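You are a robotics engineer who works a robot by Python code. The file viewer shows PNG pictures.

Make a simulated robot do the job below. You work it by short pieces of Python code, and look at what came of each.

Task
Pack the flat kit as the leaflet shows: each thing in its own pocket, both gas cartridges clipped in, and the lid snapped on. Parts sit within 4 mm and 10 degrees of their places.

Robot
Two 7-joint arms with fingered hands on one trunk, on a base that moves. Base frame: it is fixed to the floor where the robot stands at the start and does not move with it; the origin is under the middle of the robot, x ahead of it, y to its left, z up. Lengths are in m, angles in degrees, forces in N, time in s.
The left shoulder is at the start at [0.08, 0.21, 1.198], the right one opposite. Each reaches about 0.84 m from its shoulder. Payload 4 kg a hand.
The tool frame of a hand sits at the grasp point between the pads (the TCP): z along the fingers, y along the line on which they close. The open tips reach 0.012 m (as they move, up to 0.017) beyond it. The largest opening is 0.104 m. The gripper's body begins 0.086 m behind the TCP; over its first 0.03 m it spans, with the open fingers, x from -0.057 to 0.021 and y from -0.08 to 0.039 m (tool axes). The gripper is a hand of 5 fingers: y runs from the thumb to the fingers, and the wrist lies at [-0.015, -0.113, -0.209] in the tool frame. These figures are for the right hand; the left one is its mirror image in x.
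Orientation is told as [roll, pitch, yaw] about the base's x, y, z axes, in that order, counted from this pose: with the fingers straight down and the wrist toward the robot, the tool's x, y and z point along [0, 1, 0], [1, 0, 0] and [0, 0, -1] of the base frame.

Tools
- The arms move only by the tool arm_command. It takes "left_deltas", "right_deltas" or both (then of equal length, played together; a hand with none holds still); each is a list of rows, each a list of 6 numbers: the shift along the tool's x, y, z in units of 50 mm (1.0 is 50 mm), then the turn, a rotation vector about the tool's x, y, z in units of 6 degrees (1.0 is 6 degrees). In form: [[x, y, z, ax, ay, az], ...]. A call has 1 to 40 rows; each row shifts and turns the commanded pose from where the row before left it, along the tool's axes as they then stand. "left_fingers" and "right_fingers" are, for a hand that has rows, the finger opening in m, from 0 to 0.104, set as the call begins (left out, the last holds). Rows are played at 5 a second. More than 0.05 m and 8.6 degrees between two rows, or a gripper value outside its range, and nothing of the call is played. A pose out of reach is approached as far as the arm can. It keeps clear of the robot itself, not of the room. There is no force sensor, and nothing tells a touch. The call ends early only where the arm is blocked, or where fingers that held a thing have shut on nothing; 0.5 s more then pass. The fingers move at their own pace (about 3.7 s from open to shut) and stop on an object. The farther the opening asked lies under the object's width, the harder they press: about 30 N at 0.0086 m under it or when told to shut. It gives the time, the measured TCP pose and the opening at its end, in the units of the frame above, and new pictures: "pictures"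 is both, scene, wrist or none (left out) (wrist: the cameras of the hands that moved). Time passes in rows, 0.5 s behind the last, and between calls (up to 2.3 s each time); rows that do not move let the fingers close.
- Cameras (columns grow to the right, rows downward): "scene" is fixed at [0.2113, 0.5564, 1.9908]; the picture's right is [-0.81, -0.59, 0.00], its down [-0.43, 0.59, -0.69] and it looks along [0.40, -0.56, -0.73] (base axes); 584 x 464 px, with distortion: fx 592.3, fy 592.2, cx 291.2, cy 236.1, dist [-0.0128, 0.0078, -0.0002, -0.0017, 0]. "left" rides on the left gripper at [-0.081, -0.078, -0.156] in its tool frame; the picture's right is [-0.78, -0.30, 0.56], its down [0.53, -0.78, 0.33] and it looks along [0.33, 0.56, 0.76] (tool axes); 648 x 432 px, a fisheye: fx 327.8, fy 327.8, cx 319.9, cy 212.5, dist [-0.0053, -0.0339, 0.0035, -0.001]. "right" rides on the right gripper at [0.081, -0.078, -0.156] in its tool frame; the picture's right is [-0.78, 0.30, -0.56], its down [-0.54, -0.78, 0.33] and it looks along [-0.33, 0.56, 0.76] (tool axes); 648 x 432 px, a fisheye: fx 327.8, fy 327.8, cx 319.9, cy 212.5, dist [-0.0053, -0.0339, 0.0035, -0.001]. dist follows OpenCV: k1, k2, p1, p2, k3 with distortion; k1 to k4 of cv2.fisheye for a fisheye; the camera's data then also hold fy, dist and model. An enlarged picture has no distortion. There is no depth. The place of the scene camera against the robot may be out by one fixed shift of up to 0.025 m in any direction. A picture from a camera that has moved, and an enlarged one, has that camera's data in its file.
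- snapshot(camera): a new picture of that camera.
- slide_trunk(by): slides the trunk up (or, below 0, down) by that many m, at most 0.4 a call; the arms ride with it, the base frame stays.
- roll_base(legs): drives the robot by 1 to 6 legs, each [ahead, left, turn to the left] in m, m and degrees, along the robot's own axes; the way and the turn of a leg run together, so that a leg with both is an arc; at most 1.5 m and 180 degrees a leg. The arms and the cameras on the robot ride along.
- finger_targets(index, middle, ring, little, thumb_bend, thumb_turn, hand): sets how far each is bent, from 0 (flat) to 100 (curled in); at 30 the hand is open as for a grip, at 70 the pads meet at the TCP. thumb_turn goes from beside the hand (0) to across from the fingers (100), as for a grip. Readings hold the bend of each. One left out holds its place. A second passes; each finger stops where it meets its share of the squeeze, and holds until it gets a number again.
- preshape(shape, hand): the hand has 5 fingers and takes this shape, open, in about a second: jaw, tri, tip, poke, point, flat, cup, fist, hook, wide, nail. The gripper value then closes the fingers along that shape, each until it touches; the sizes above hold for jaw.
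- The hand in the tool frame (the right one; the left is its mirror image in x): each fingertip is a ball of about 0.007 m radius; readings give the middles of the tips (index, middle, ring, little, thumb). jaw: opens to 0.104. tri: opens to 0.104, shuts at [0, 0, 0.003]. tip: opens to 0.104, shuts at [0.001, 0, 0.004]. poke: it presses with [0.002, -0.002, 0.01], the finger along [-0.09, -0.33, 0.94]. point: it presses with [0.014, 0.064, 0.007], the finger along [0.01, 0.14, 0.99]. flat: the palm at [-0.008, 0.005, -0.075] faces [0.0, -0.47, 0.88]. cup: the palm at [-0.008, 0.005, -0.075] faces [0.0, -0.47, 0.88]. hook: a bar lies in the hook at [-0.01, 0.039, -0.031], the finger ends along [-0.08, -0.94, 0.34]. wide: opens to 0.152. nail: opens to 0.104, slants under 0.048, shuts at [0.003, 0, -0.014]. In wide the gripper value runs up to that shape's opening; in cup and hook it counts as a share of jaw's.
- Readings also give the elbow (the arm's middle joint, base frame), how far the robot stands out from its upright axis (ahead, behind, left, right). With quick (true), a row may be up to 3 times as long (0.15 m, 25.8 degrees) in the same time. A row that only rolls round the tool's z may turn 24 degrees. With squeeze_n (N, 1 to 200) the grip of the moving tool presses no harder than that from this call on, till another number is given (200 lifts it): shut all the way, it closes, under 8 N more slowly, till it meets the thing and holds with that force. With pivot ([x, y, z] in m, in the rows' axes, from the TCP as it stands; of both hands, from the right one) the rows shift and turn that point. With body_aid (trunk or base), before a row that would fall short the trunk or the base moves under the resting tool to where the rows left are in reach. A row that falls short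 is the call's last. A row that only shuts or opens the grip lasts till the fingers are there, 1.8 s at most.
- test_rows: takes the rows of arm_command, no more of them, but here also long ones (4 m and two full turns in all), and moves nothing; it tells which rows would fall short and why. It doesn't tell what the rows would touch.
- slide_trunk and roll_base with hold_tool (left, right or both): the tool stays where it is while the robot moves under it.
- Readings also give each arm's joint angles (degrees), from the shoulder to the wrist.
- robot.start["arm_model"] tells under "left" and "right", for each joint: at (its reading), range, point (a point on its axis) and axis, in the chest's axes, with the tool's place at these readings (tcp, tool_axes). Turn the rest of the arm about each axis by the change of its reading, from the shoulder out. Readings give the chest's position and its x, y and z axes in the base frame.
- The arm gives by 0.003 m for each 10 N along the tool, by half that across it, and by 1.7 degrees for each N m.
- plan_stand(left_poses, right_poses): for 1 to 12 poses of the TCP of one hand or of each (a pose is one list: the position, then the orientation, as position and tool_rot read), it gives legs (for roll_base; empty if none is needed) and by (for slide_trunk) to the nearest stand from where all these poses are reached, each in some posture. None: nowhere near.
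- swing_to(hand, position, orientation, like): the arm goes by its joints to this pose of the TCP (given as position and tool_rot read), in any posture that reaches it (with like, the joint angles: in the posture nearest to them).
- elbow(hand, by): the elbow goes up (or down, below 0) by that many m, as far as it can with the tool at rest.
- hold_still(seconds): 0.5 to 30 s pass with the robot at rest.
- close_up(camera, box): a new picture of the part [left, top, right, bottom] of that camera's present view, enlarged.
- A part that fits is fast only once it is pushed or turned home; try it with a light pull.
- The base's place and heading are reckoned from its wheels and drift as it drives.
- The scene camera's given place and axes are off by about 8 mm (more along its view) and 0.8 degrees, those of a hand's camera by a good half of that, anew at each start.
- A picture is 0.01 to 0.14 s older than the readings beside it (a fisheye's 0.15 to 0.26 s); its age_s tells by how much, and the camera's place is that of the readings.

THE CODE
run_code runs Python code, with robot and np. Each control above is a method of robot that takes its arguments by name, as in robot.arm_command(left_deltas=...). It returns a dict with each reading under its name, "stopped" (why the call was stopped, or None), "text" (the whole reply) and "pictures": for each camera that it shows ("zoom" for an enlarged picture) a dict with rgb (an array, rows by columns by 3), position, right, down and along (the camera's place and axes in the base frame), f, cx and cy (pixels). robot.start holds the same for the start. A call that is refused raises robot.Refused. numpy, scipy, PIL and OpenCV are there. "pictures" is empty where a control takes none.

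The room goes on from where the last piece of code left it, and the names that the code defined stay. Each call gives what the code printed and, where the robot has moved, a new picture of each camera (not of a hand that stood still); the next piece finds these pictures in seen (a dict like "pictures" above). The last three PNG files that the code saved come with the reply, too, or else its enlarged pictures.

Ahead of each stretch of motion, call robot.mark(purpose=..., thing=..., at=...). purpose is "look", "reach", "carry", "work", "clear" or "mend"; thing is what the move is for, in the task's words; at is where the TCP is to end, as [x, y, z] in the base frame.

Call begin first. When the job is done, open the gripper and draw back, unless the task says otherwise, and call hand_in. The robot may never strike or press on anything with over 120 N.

Request:
begin()

```text
The code runs in /workdir/runs/start0.
time_s: 0.0
left_position: [0.4485, -0.0784, 1.0663]
left_tool_rot: [0.1, 0.2, 0.0]
left_width: 0.1038
left_shape: jaw
left_bend: [30.0, 30.0, 30.0, 30.0, 30.0, 97.0]
left_fingertips: [[-0.0055, 0.0576, 0.0031], [0.0118, 0.0589, 0.004], [0.028, 0.06, -0.0002], [0.0437, 0.057, -0.0187], [-0.0001, -0.0581, 0.0023]]
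left_joint angles: [-53.7, 55.4, 8.9, 94.3, -37.4, -115.3, 20.1]
left_elbow: [0.2159, 0.0187, 1.0115]
right_position: [0.4172, -0.4469, 1.0581]
right_tool_rot: [0.1, 0.1, 0.0]
right_width: 0.1034
right_shape: jaw
right_bend: [30.0, 30.0, 30.0, 30.0, 30.0, 97.0]
right_fingertips: [[0.0066, 0.0577, 0.003], [-0.011, 0.0591, 0.0035], [-0.0279, 0.0584, -0.0004], [-0.0438, 0.0573, -0.0186], [-0.0005, -0.0597, 0.002]]
right_joint angles: [62.6, 52.0, -17.7, 103.3, 45.9, -115.4, -13.5]
right_elbow: [0.1766, -0.4108, 0.9958]
trunk travel left (down, up): [-0.573, 0.267]
robot x, y, heading: [0.0027, -0.0017, -0.1]
stands out: [0.525, 0.27, 0.298, 0.51]
chest position: [0.0025, -0.0025, 1.1971]
chest axes: [[1.0, 0.0, -0.0022], [0.0, 1.0, 0.0018], [0.0022, -0.0018, 1.0]]
at 0 s; pictures: scene, right, left
```

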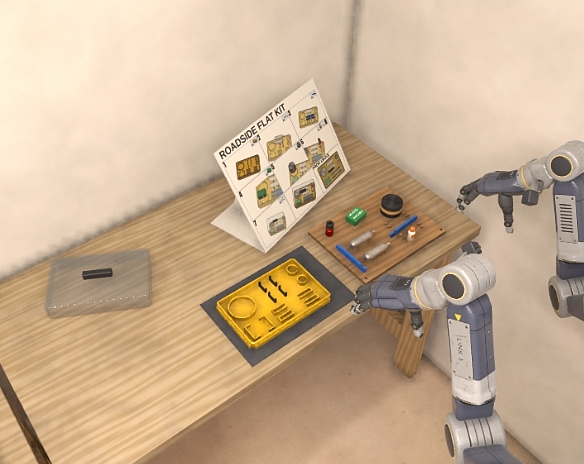

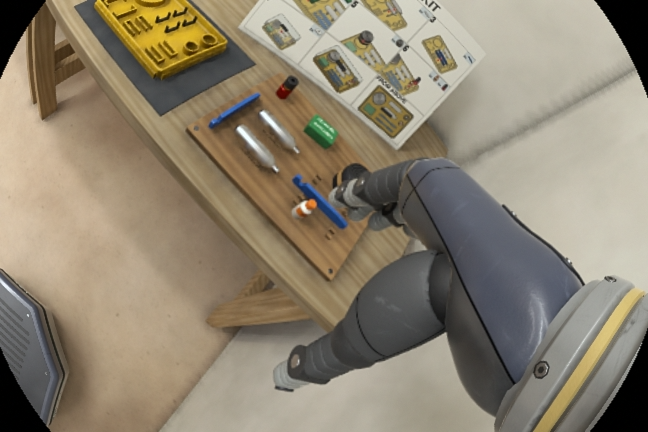

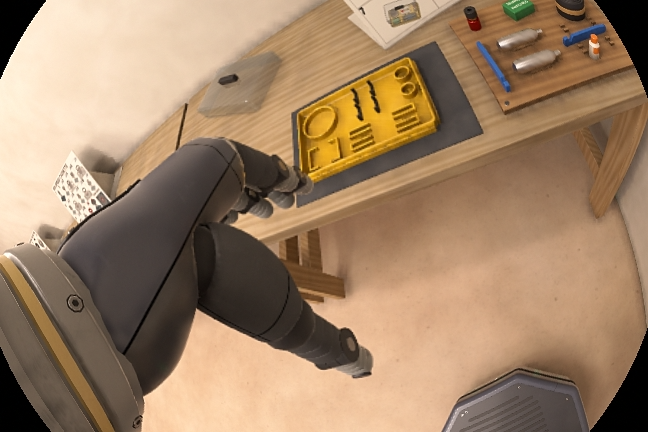

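```python
from PIL import Image
import os, json
print(robot.start.keys())
def save(p,name):
    Image.fromarray(p['rgb'] if isinstance(p,dict) else p).save(name)
r=robot.close_up(camera='scene',box=[205,70,365,260]); z=r['pictures']['zoom']; print(r['text']); print({k:v for k,v in z.items() if k!='rgb'}, z['rgb'].shape); save(z,'leaf.png')
r=robot.close_up(camera='scene',box=[300,175,455,290]); z=r['pictures']['zoom']; save(z,'board.png'); zb=z
r=robot.close_up(camera='scene',box=[200,245,355,365]); z=r['pictures']['zoom']; save(z,'tray.png'); zt=z
print({k:v for k,v in robot.start['pictures']['right'].items() if k!='rgb'})
print(robot.start['arm_model'])
```

```text
dict_keys(['stopped', 'text', 'time_s', 'left_position', 'left_tool_rot', 'left_width', 'left_shape', 'left_bend', 'left_fingertips', 'left_joint angles', 'left_elbow', 'right_position', 'right_tool_rot', 'right_width', 'right_shape', 'right_bend', 'right_fingertips', 'right_joint angles', 'right_elbow', 'trunk travel left (down, up)', 'robot x, y, heading', 'stands out', 'chest position', 'chest axes', 'pictures', 'arm_model'])
2.43 times; it has an f, cx and cy of its own
{'position': array([0.2113, 0.5564, 1.9908]), 'right': array([-0.8093, -0.5873,  0.    ]), 'down': array([-0.427 ,  0.5884, -0.6867]), 'along': array([ 0.4033, -0.5557, -0.727 ]), 'f': 1438.2, 'cx': 306.7, 'cy': 403.9, 'age_s': 0.112} (462, 584, 3)
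{'position': array([ 0.3395, -0.3667,  1.2126]), 'right': array([ 0.2982, -0.7762,  0.5555]), 'down': array([-0.7779, -0.5349, -0.3298]), 'along': array([ 0.5532, -0.3338, -0.7632]), 'f': 327.8, 'cx': 319.9, 'cy': 212.5, 'fy': 327.8, 'dist': array([-0.0053, -0.0339,  0.0035, -0.001 ]), 'model': 'fisheye', 'age_s': 0.183}
{'left': {'at': [-53.66, 55.37, 8.9, 94.27, -37.43, -115.32, 20.11], 'range': [[-107.0, 107.0], [-66.0, 124.0], [-147.0, 147.0], [2.0, 147.0], [-164.0, 164.0], [-115.0, 115.0], [-172.0, 172.0]], 'point': [[0.0773, 0.2123, 0.0699], [0.0774, 0.2122, -0.0001], [0.1214, 0.1524, -0.0511], [0.2149, 0.0202, -0.1862], [0.2446, 0.0044, -0.0941], [0.3299, -0.0586, 0.0802], [0.3722, -0.0587, 0.0244]], 'axis': [[-0.0022, 0.0018, 1.0], [-0.8055, -0.5925, -0.0006], [-0.4888, 0.6639, 0.566], [-0.744, -0.656, 0.1269], [-0.4179, 0.3086, -0.8545], [-0.2739, -0.9396, -0.2054], [-0.6043, 0.002, 0.7967]], 'slides': [False, False, False, False, False, False, False], 'tcp': [0.444, -0.0741, -0.1286], 'tool_axes': [[-0.0001, 1.0, -0.0026], [1.0, 0.0001, 0.0031], [0.0031, -0.0026, -1.0]]}, 'right': {'at': [62.58, 51.95, -17.68, 103.26, 45.85, -115.39, -13.55], 'range': [[-107.0, 107.0], [-66.0, 124.0], [-147.0, 147.0], [2.0, 147.0], [-164.0, 164.0], [-115.0, 115.0], [-172.0, 172.0]], 'point': [[0.0773, -0.2077, 0.0706], [0.0774, -0.2078, 0.0006], [0.1102, -0.2708, -0.0546], [0.1758, -0.4103, -0.1987], [0.2086, -0.415, -0.1064], [0.2985, -0.4577, 0.0717], [0.3408, -0.4578, 0.016]], 'axis': [[0.0022, -0.0018, -1.0], [-0.8877, -0.4605, -0.0011], [0.364, -0.7002, -0.6143], [-0.7601, -0.6044, 0.2386], [0.4406, -0.2093, 0.873], [-0.1867, -0.9725, -0.139], [0.6044, -0.0021, -0.7967]], 'slides': [False, False, False, False, False, False, False], 'tcp': [0.4126, -0.4432, -0.1372], 'tool_axes':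 [[0.0, 1.0, -0.0026], [1.0, 0.0, 0.0032], [0.0032, -0.0026, -1.0]]}}
at 0 s; pictures: leaf.png, board.png, tray.png
```

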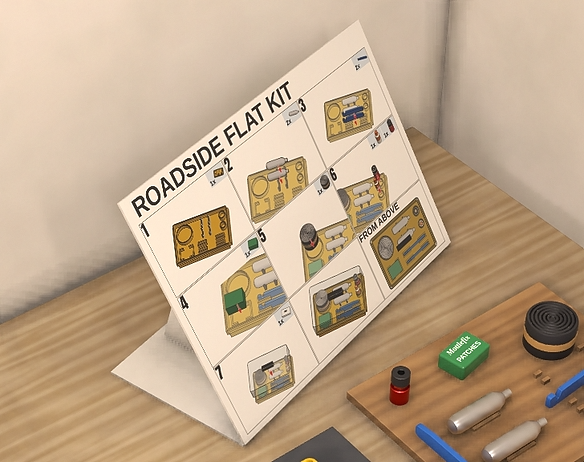

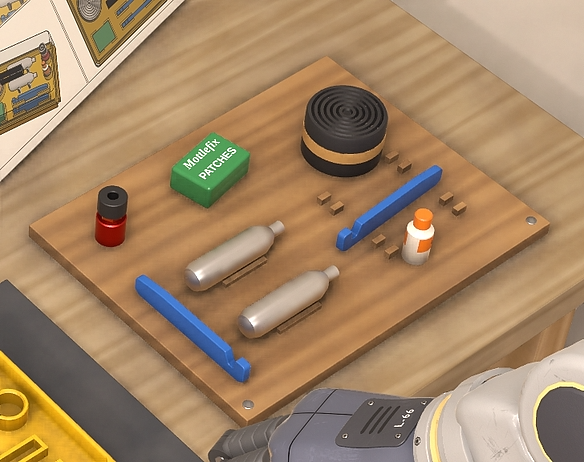

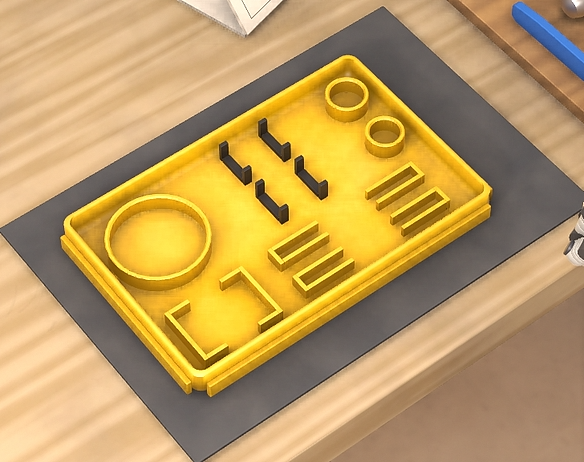

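```python
import cv2
def ray(p,u,v):
    fx=p['f']; fy=p.get('fy',fx)
    K=np.array([[fx,0,p['cx']],[0,fy,p['cy']],[0,0,1.]])
    pt=np.array([[[u,v]]],float)
    if p.get('model')=='fisheye':
        x,y=cv2.fisheye.undistortPoints(pt,K,np.array(p['dist'],float))[0,0]
    elif p.get('dist') is not None:
        x,y=cv2.undistortPoints(pt,K,np.array(p['dist'],float))[0,0]
    else:
        x,y=(u-p['cx'])/fx,(v-p['cy'])/fy
    d=x*np.array(p['right'])+y*np.array(p['down'])+np.array(p['along'])
    return np.array(p['position'],float),d/np.linalg.norm(d)
def proj(p,P):
    P=np.atleast_2d(np.array(P,float))-np.array(p['position'])
    c=np.stack([P@p['right'],P@p['down'],P@p['along']],1)
    fx=p['f']; fy=p.get('fy',fx)
    if p.get('model')=='fisheye':
        r=np.hypot(c[:,0],c[:,1]); th=np.arctan2(r,c[:,2]); k=p['dist']
        td=th*(1+k[0]*th**2+k[1]*th**4+k[2]*th**6+k[3]*th**8)
        x=c[:,0]/np.maximum(r,1e-9)*td; y=c[:,1]/np.maximum(r,1e-9)*td
    else:
        x=c[:,0]/c[:,2]; y=c[:,1]/c[:,2]
        if p.get('dist') is not None:
            k1,k2,p1,p2,k3=p['dist']; r2=x*x+y*y; s=1+k1*r2+k2*r2*r2+k3*r2**3
            x,y=x*s+2*p1*x*y+p2*(r2+2*x*x), y*s+p1*(r2+2*y*y)+2*p2*x*y
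    return np.stack([fx*x+p['cx'],fy*y+p['cy']],1)
def onz(p,u,v,z):
    o,d=ray(p,u,v); return o+d*(z-o[2])/d[2]
def tri(*obs):
    A=np.zeros((3,3));b=np.zeros(3);R=[]
    for p,u,v in obs:
        o,d=ray(p,u,v); M=np.eye(3)-np.outer(d,d); A+=M;b+=M@o;R.append((o,M))
    X=np.linalg.solve(A,b)
    return X,[float(np.linalg.norm(M@(X-o))) for o,M in R]
def plane_view(p,O,U,V,w,h):
    # image pixel (i,j) -> O+i*U+j*V
    i,j=np.meshgrid(np.arange(w),np.arange(h))
    P=np.array(O)+i.reshape(-1,1)*np.array(U)+j.reshape(-1,1)*np.array(V)
    uv=proj(p,P).astype(np.float32)
    return cv2.remap(p['rgb'],uv[:,0].reshape(h,w),uv[:,1].reshape(h,w),cv2.INTER_CUBIC)
def zoom(cam,box):
    return robot.close_up(camera=cam,box=[int(round(b)) for b in box])['pictures']['zoom']
np.set_printoptions(precision=4,suppress=True,linewidth=160)
S=robot.start['pictures']
zs=[]
for box in [[210,125,300,197],[265,75,355,147],[222,180,312,252],[270,135,360,207]]:
    z=zoom('scene',box); zs.append(z); print(z['f'],z['rgb'].shape)
# straighten leaflet by homography
Zl=zoom('scene',[205,70,365,260])
cs=[(118,204),(359,20),(451,244),(244,446)]
out=np.zeros((1000,1400,3),np.uint8)
for z in [Zl]+zs:
    q=np.array([proj(z,ray(Zl,*c)[0]+ray(Zl,*c)[1])[0] for c in cs],np.float32)
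    H=cv2.getPerspectiveTransform(q,np.array([[0,0],[1400,0],[1400,1000],[0,1000]],np.float32))
    w=cv2.warpPerspective(z['rgb'],H,(1400,1000),flags=cv2.INTER_CUBIC)
    m=cv2.warpPerspective(np.ones(z['rgb'].shape[:2],np.uint8),H,(1400,1000),flags=cv2.INTER_NEAREST)
    m=cv2.erode(m,np.ones((7,7),np.uint8))
    out[m>0]=w[m>0]
save(out,'leaf.png')
```

```text
3796.0 (462, 584, 3)
3791.6 (462, 584, 3)
3800.3 (462, 584, 3)
3800.3 (462, 584, 3)
at 0 s; pictures: leaf.png
```

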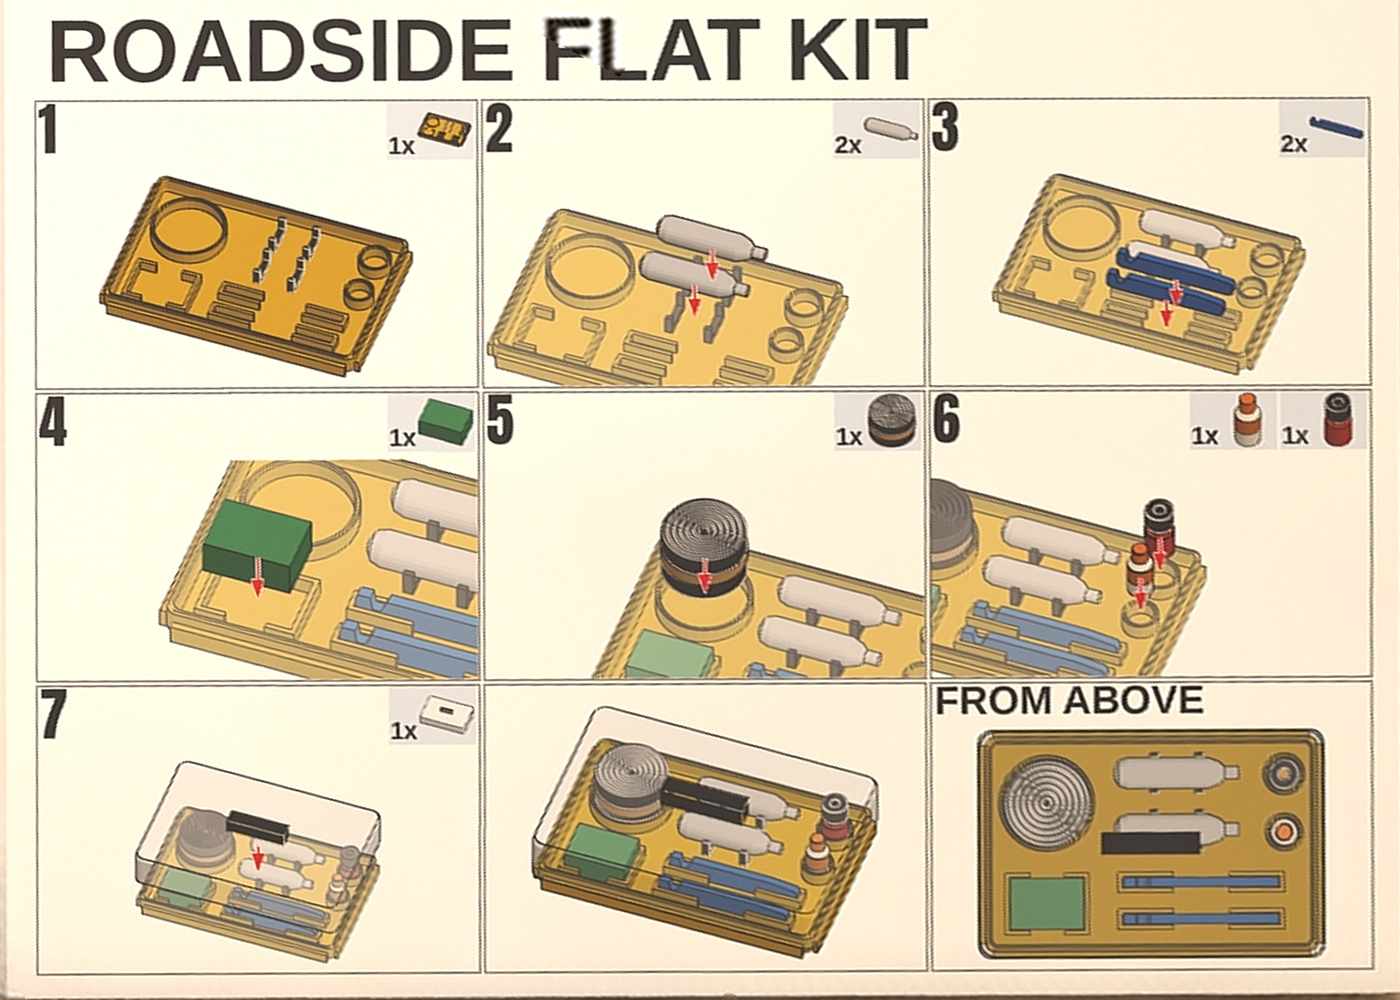

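```python
leaf=out
Lt=zoom('left',[280,35,490,205]); save(Lt,'a.png')
Rb=zoom('right',[180,70,390,280]); save(Rb,'b.png')
Rt=zoom('right',[80,0,260,120]); save(Rt,'c.png')
for z in (Lt,Rb,Rt): print({k:v for k,v in z.items() if k!='rgb'},z['rgb'].shape)
```

```text
{'position': array([ 0.3713, -0.1581,  1.2219]), 'right': array([-0.2958, -0.7756, -0.5577]), 'down': array([-0.7779,  0.5344, -0.3306]), 'along': array([ 0.5544,  0.336 , -0.7614]), 'f': 815.3, 'cx': 111.3, 'cy': 613.1, 'age_s': 0.203} (648, 648, 3)
{'position': array([ 0.3395, -0.3667,  1.2126]), 'right': array([ 0.2982, -0.7762,  0.5555]), 'down': array([-0.7779, -0.5349, -0.3298]), 'along': array([ 0.5532, -0.3338, -0.7632]), 'f': 892.6, 'cx': 439.7, 'cy': 448.2, 'age_s': 0.183} (648, 648, 3)
{'position': array([ 0.3395, -0.3667,  1.2126]), 'right': array([ 0.2982, -0.7762,  0.5555]), 'down': array([-0.7779, -0.5349, -0.3298]), 'along': array([ 0.5532, -0.3338, -0.7632]), 'f': 634.5, 'cx': 768.6, 'cy': 757.4, 'age_s': 0.183} (648, 648, 3)
at 0 s; pictures: a.png, b.png, c.png
```

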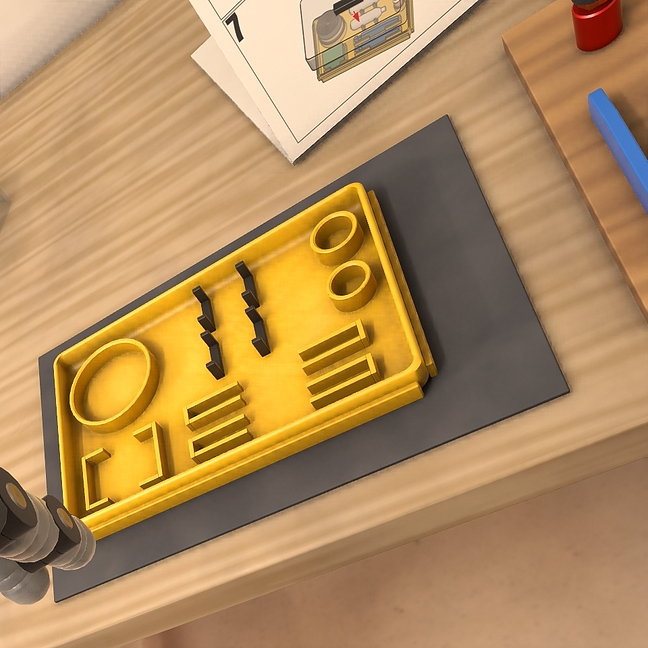

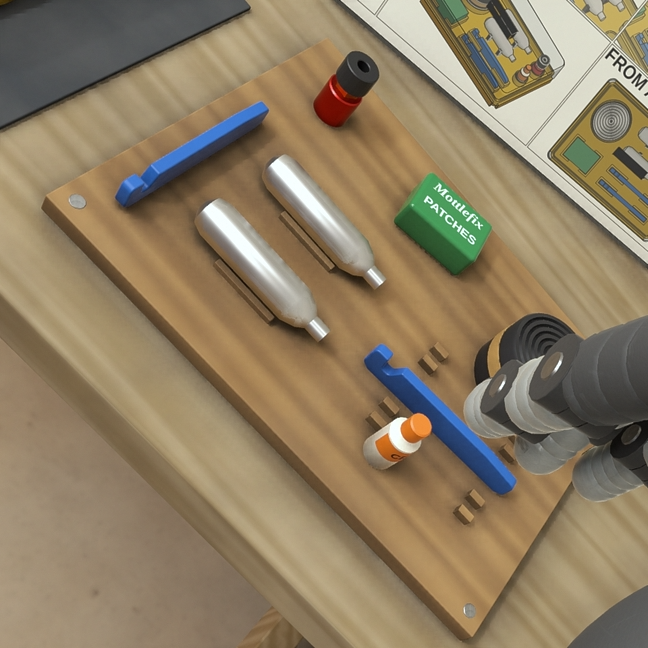

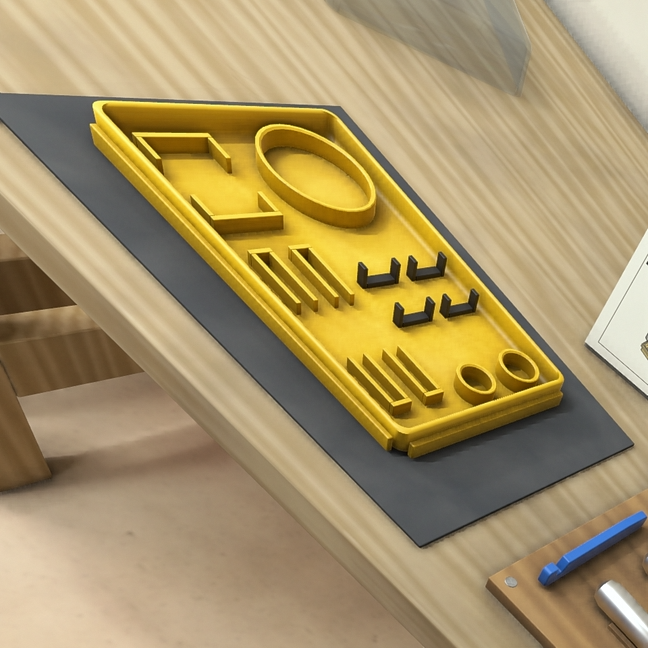

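```python
Lb=zoom('left',[440,0,648,130]); save(Lb,'a.png')
zl=zoom('scene',[35,235,165,335]); save(zl,'b.png')
Ll=zoom('left',[185,35,295,130]); save(Ll,'c.png')
pts={'matFR':[(zt,384,7),(Lt,447,114),(Rt,634,446)],
'matNR':[(Lt,570,391),(Rt,420,546)],
'matFL':[(zt,0,231),(Lt,39,358),(Rt,341,107)],
'ringF':[(zt,346,94),(Lt,336,230),(Rt,517,365)],
'ringN':[(zt,385,131),(Lt,349,279),(Rt,475,379)],
'boardFL':[(zb,29,226),(Lt,502,35),(Rb,326,40)],
'screwL':[(zb,248,404),(Rb,77,201)],
'screwR':[(zb,531,220),(Rb,470,610)],
'infl':[(zb,113,195),(Rb,361,66)],
'glue':[(zb,424,214),(Rb,418,425)],
}
for k,o in pts.items():
    print(k,*tri(*o), tri(*o[1:]) if len(o)>2 else '')
```

```text
matFR [ 0.8105 -0.3144  0.8325] [0.0027652312342040693, 0.007815878624359706, 0.006936097297122148] (array([ 0.8285, -0.3152,  0.8171]), [0.006116086660310883, 0.006116086660310701])
matNR [ 0.6085 -0.2565  0.8233] [0.004706454240405556, 0.004706454240405356] 
matFL [ 0.8952 -0.0103  0.832 ] [0.003184753327549326, 0.004303694602105977, 0.005010541543786096] (array([ 0.9112, -0.0015,  0.8191]), [0.003347497819453244, 0.003347497819453259])
ringF [ 0.775  -0.2227  0.8499] [0.0022107213848165936, 0.005011170513561494, 0.006011960027456746] (array([ 0.7814, -0.2212,  0.8433]), [0.005166586930997204, 0.005166586930997352])
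ringN [ 0.736  -0.212   0.8495] [0.002313389434158265, 0.005650153976111042, 0.006188739077619159] (array([ 0.7446, -0.2099,  0.8403]), [0.005310604464819603, 0.005310604464819611])
boardFL [ 0.8238 -0.3594  0.8413] [0.0031046248022823554, 0.007747133455365372, 0.007006655685812039] (array([ 0.8418, -0.3616,  0.8264]), [0.006144302071708564, 0.006144302071708444])
screwL [ 0.6103 -0.3134  0.8402] [0.0019126457629397827, 0.0019126457629397144] 
screwR [ 0.5343 -0.5773  0.8431] [0.0006997006648617361, 0.0006997006648618822] 
infl [ 0.7689 -0.3865  0.8814] [0.0034791487480647885, 0.003479148748064876] 
glue [ 0.5841 -0.497   0.8839] [0.002170281434271143, 0.0021702814342710194]
at 0 s; pictures: a.png, b.png, c.png
```

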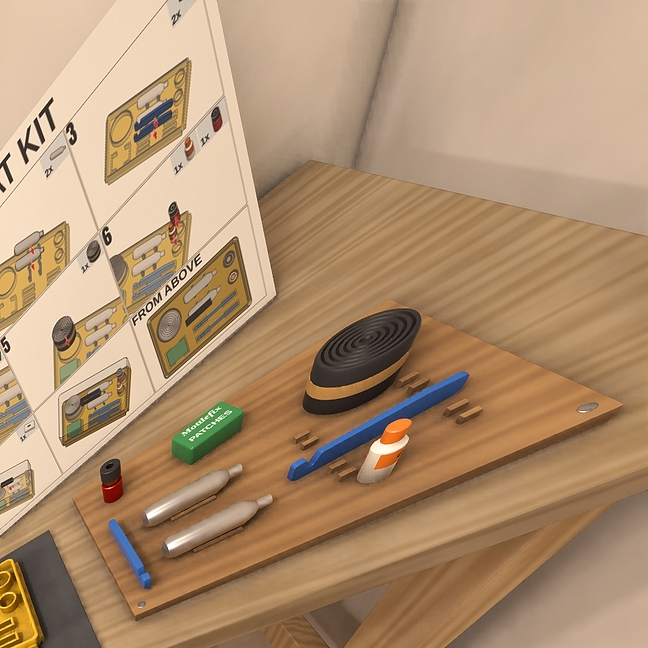

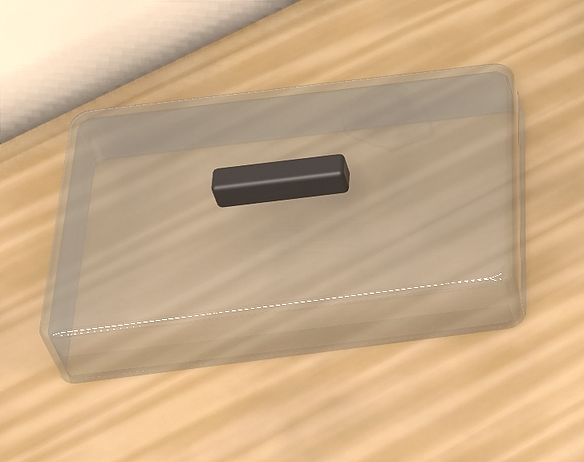

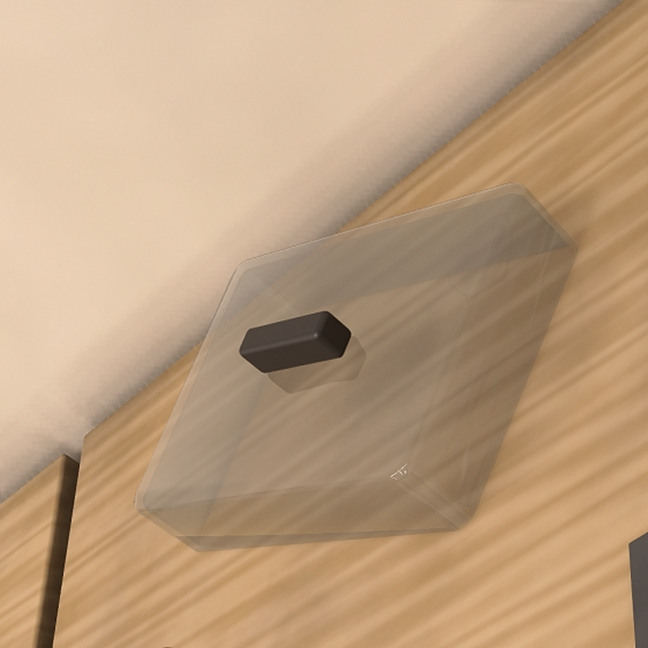

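```python
def topview(p,z,x0,x1,y0,y1,res,grid=0.05):
    w=int((y1-y0)/res);h=int((x1-x0)/res)
    im=plane_view(p,[x1,y1,z],[0,-res,0],[-res,0,0],w,h).copy()
    if grid:
        for x in np.arange(np.ceil(x0/grid)*grid,x1,grid):
            j=int(round((x1-x)/res)); cv2.line(im,(0,j),(w,j),(0,200,255),1); cv2.putText(im,'%.2f'%x,(2,j-2),0,0.4,(0,0,255),1)
        for y in np.arange(np.ceil(y0/grid)*grid,y1,grid):
            i=int(round((y1-y)/res)); cv2.line(im,(i,0),(i,h),(0,200,255),1); cv2.putText(im,'%.2f'%y,(i+2,12),0,0.4,(0,0,255),1)
    return im
save(topview(S['scene'],0.83,0.3,1.35,-0.8,0.65,0.001,0.1),'a.png')
print('lid handle',tri((zl,279,168),(Ll,290,329)))
print('lid corners',tri((zl,522,324),(Ll,466,528)),tri((zl,68,382),(Ll,196,551)))
print('screwL',tri((zb,248,404),(Rb,77,201),(Lb,141,604)),tri((Rb,77,201),(Lb,141,604)))
print('screwR',tri((zb,531,220),(Rb,470,610),(Lb,587,407)),tri((Rb,470,610),(Lb,587,407)))
print([m for m in dir(robot) if not m.startswith('_')])
```

```text
lid handle (array([1.1259, 0.0909, 0.8934]), [0.004973538419802881, 0.0049735384198028336])
lid corners (array([0.9848, 0.0627, 0.8377]), [0.0034130507715604886, 0.003413050771560651]) (array([1.1494, 0.2312, 0.8367]), [0.005607934300239242, 0.00560793430023917])
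screwL (array([ 0.6129, -0.3113,  0.8424]), [0.0022444350390366788, 0.0053909915563460226, 0.006997699798474804]) (array([ 0.6205, -0.3118,  0.8324]), [0.005532015805651348, 0.005532015805651105])
screwR (array([ 0.5391, -0.5768,  0.8437]), [0.004385462559563139, 0.005222316383644848, 0.009474980151853824]) (array([ 0.5467, -0.5851,  0.8329]), [0.006907509700731708, 0.006907509700731703])
['Refused', 'start']
at 0 s; pictures: a.png
```

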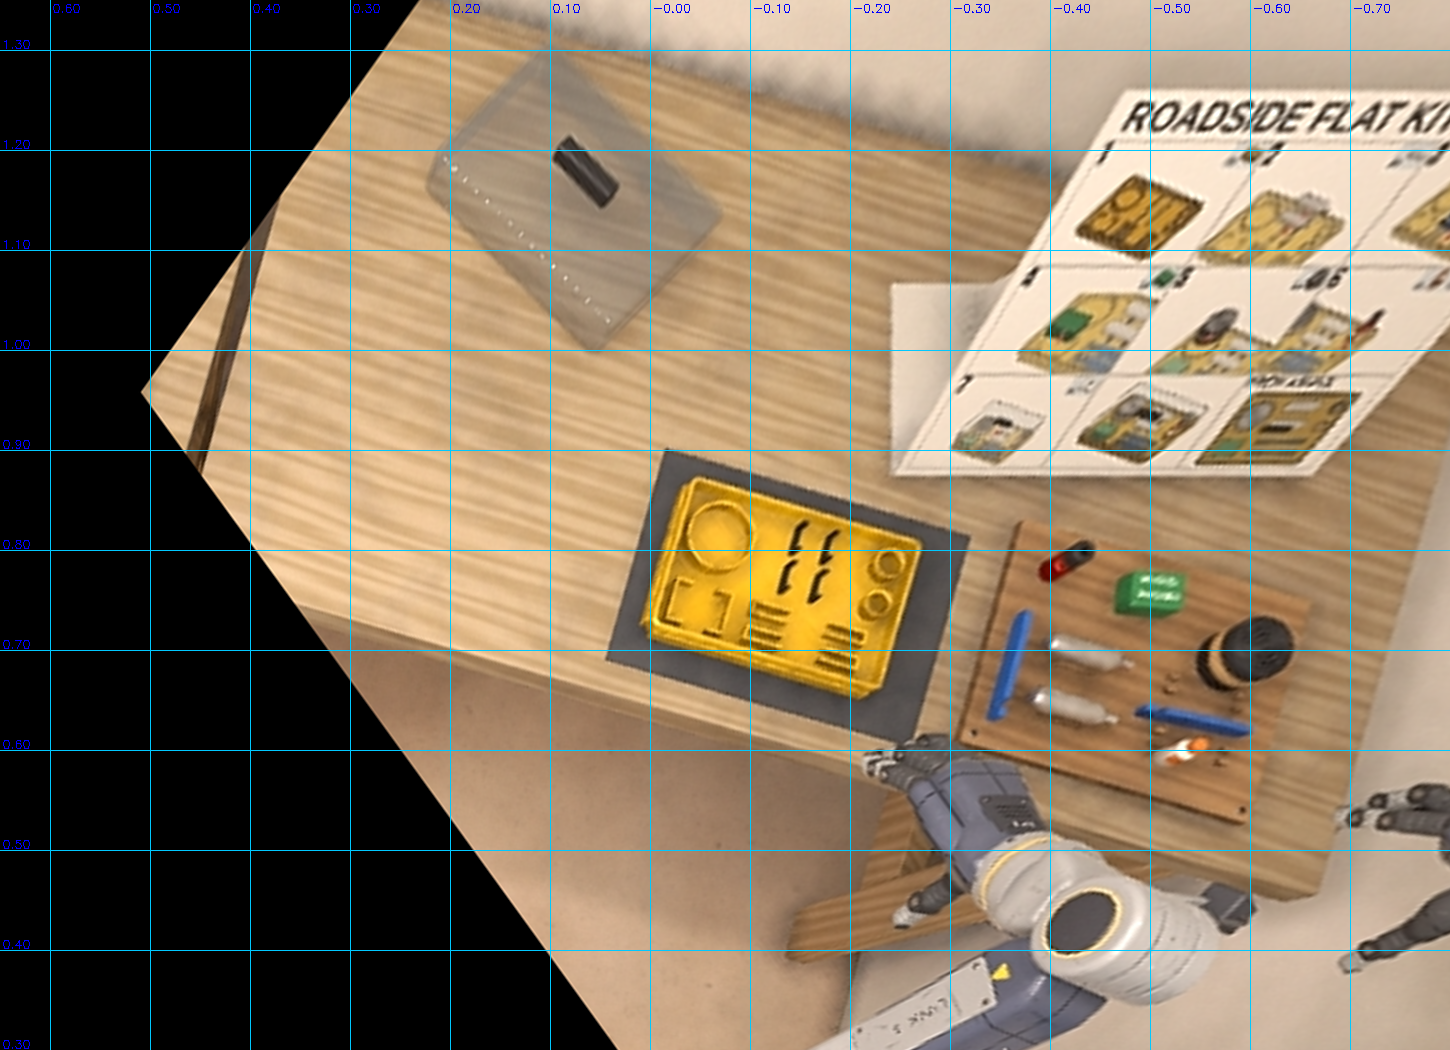

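```python
import time
t0=time.time()
def zoom_at(cam,P,half,base=None):
    # enlarged picture around 3D point P, half = half-size in px of the raw picture
    p=base if base is not None else robot.snapshot(camera=cam)['pictures'][cam]
    u,v=proj(p,P)[0]; H,W=p['rgb'].shape[:2]
    hv=half*0.79 if cam=='scene' else half
    u=np.clip(u,half,W-half); v=np.clip(v,hv,H-hv)
    return zoom(cam,[u-half,v-hv,u+half,v+hv])
T1=zoom('scene',[208,276,304,352]); T2=zoom('scene',[244,252,340,328])
def up(p,k=2,box=None):
    q=dict(p); im=p['rgb']; x0=y0=0
    if box is not None:
        x0,y0,x1,y1=box; im=im[y0:y1,x0:x1]
    q['rgb']=cv2.resize(im,None,fx=k,fy=k,interpolation=cv2.INTER_CUBIC)
    q['f']=p['f']*k; q['cx']=(p['cx']-x0+0.5)*k-0.5; q['cy']=(p['cy']-y0+0.5)*k-0.5
    if 'fy' in p: q['fy']=p['fy']*k
    return q
T1u,T2u=up(T1),up(T2)
save(T1u,'a.png');save(T2u,'b.png')
LT=zoom('left',[325,50,445,170]); LTu=up(LT); save(LTu,'c.png')
print(time.time()-t0,T1['f'],LT['f'])
```

```text
5.004193544387817 3597.7 1449.0
at 0 s; pictures: a.png, b.png, c.png
```

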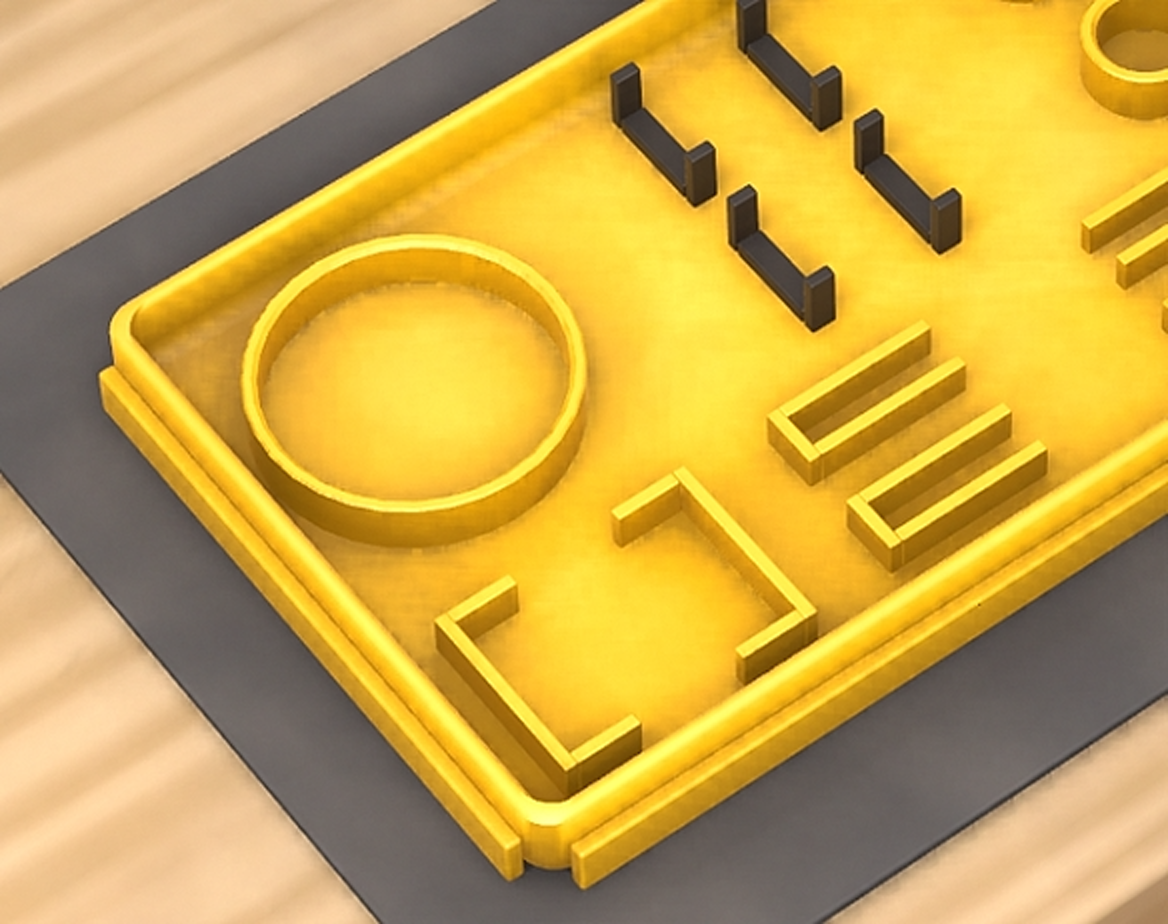

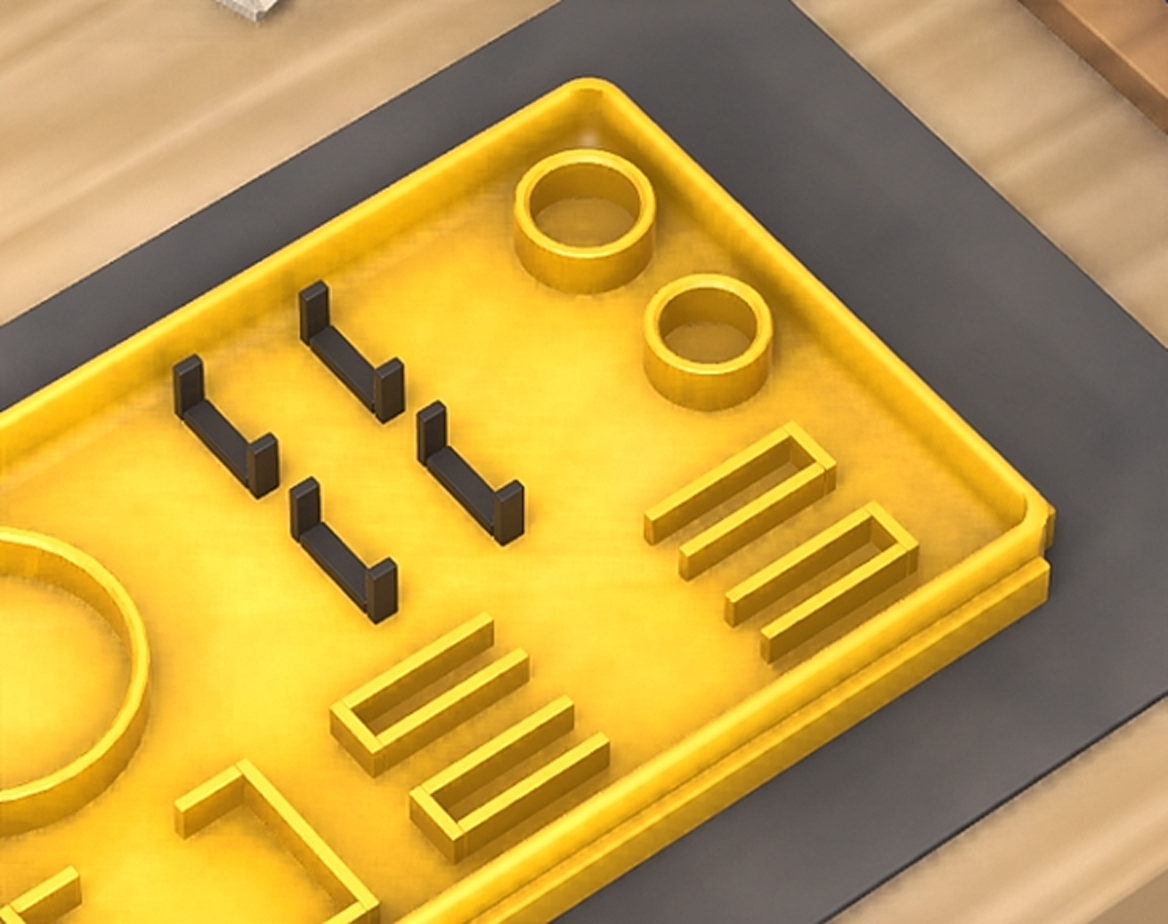

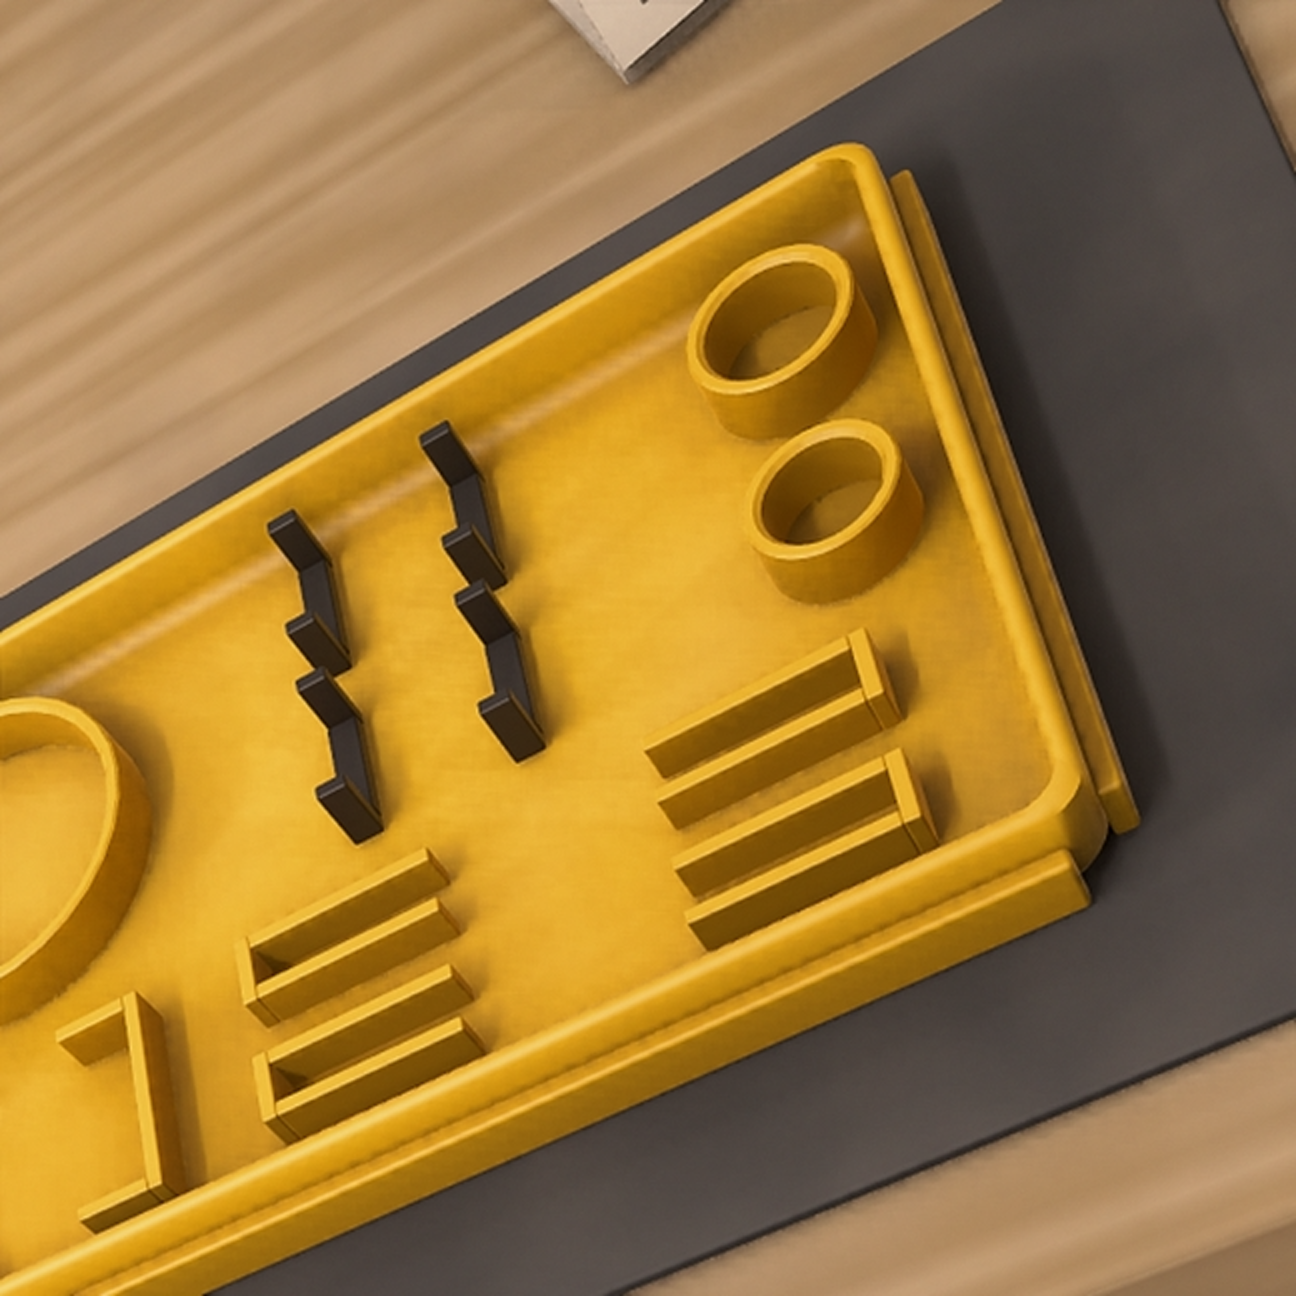

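```python
from scipy.spatial.transform import Rotation as Rot
from scipy.optimize import least_squares
zf=0.834
def vheight(p,top,bot,z0):
    B=onz(p,*bot,z0)
    f=lambda h: proj(p,B+[0,0,h[0]])[0]-top
    return least_squares(f,[0.01]).x[0]
print('lever wall',vheight(T2u,(375,750),(375,778),zf),vheight(T2u,(651,519),(651,546),zf),vheight(T2u,(456,838),(456,864),zf))
print('clip',vheight(T2u,(377,574),(377,623),zf),vheight(T2u,(503,497),(503,545),zf))
print('ring',vheight(T2u,(586,257),(586,293),zf),vheight(T2u,(710,373),(710,409),zf),vheight(T1u,(415,512),(416,548),zf))
print('box wall',vheight(T1u,(620,521),(620,548),zf))
print('ledge',vheight(T1u,(582,854),(583,889),0.83),vheight(T1u,(511,848),(512,882),0.83))
a=onz(T2u,375,750,zf+.008);b=onz(T2u,836,463,zf+.008); u=(b-a)/np.linalg.norm(b-a); print(u,np.degrees(np.arctan2(u[0],-u[1])))
a=onz(T2u,331,707,zf+.008);b=onz(T2u,456,838,zf+.008); v_=(a-b)/np.linalg.norm(b-a); print(v_,np.degrees(np.arctan2(v_[1],v_[0])))
v=np.array([-u[1],u[0],0]); O=np.array([0.757,-0.128,zf])
def tuv(p,x,y,h): 
    P=onz(p,x,y,zf+h)-O; return np.round([P@u*1000,P@v*1000],1)
for n,p,l,h in [('L1',T2u,[(331,707),(375,750),(486,613),(493,621),(521,649),(528,657),(793,421),(836,463),(644,512),(651,519),(679,548),(686,555)],.008),
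 ('L2',T2u,[(411,793),(456,838),(566,697),(574,704),(601,733),(609,741),(875,501),(918,544),(725,595),(732,602),(761,632),(768,639)],.008),
 ('box',T1u,[(436,621),(570,771),(817,611),(682,467),(509,576),(517,584),(612,511),(620,521),(633,715),(641,723),(737,651),(745,659)],.008),
 ('cliptop',T2u,[(188,362),(263,440),(304,485),(382,566),(314,289),(389,365),(431,409),(509,488)],.014),
 ('clipbot',T2u,[(377,623),(398,610),(503,545),(524,533),(258,498),(279,486),(384,423),(404,411)],0),
 ('ringF',T2u,[(585,202),(513,204),(657,204),(529,204),(641,204)],.011),
 ('ringN',T2u,[(708,323),(643,324),(773,324),(659,324),(757,324)],.011),
 ('ringB',T1u,[(414,373),(242,374),(586,374),(258,374),(571,374)],.011),
 ('ledge',T1u,[(583,889),(512,882),(103,405)],-.004),('ledge',T2u,[(1047,600)],-.004)]:
    print(n,[tuple(tuv(p,x,y,h).tolist()) for x,y in l])
RT=zoom('right',[115,0,235,100]); RTu=up(RT); save(RTu,'c.png')
B1=up(zoom('scene',[305,205,401,281])); B2=up(zoom('scene',[342,182,438,258])); save(B1,'a.png'); save(B2,'b.png')
```

```text
lever wall 0.009422477595186898 0.008993318160562737 0.008815976598788165
clip 0.016188902955130653 0.015821199221811064
ring 0.011800341264250148 0.011850606050041028 0.012016342112279418
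box wall 0.009092961707873999
ledge 0.012047183181954616 0.01168249371134593
[-0.2809 -0.9597  0.    ] -16.316455210305918
[ 0.964  -0.2658  0.    ] -15.414936769850462
L1 [(-26.3, -20.8), (-25.6, -34.3), (11.7, -21.1), (11.6, -23.5), (11.8, -32.4), (11.7, -34.8), (90.4, -20.6), (90.5, -34.3), (52.1, -20.4), (52.1, -22.7), (52.0, -31.8), (52.1, -34.1)]
L2 [(-26.2, -46.8), (-25.7, -60.7), (11.7, -47.1), (11.9, -49.4), (11.8, -58.1), (11.9, -60.6), (90.6, -46.7), (90.5, -60.3), (52.0, -46.6), (52.0, -48.9), (52.0, -58.2), (52.0, -60.4)]
box [(-105.5, -20.8), (-104.9, -64.3), (-46.4, -63.7), (-47.0, -20.4), (-88.5, -20.8), (-88.3, -23.3), (-63.9, -20.6), (-64.1, -23.4), (-88.1, -61.3), (-88.0, -63.7), (-63.9, -61.7), (-63.8, -64.1)]
cliptop [(-0.5, 63.0), (-0.3, 37.4), (-0.6, 23.0), (-0.3, -2.8), (31.2, 62.8), (31.4, 37.4), (31.3, 23.0), (31.5, -2.7)]
clipbot [(-3.4, -4.9), (1.8, -4.9), (28.3, -4.8), (33.5, -5.0), (-3.7, 35.1), (1.4, 35.0), (28.0, 35.0), (33.1, 35.0)]
ringF [(91.1, 49.3), (78.9, 58.0), (102.6, 39.7), (81.5, 56.0), (100.0, 41.7)]
ringN [(91.2, 8.2), (80.4, 16.1), (101.5, -0.2), (83.0, 14.1), (98.9, 1.8)]
ringB [(-76.7, 28.4), (-103.6, 48.9), (-50.0, 7.5), (-101.1, 47.0), (-52.4, 9.3)]
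ledge [(-113.9, -80.4), (-123.6, -70.9), (-124.4, 69.5)]
ledge [(108.2, -80.2)]
at 0 s; pictures: c.png, a.png, b.png
```

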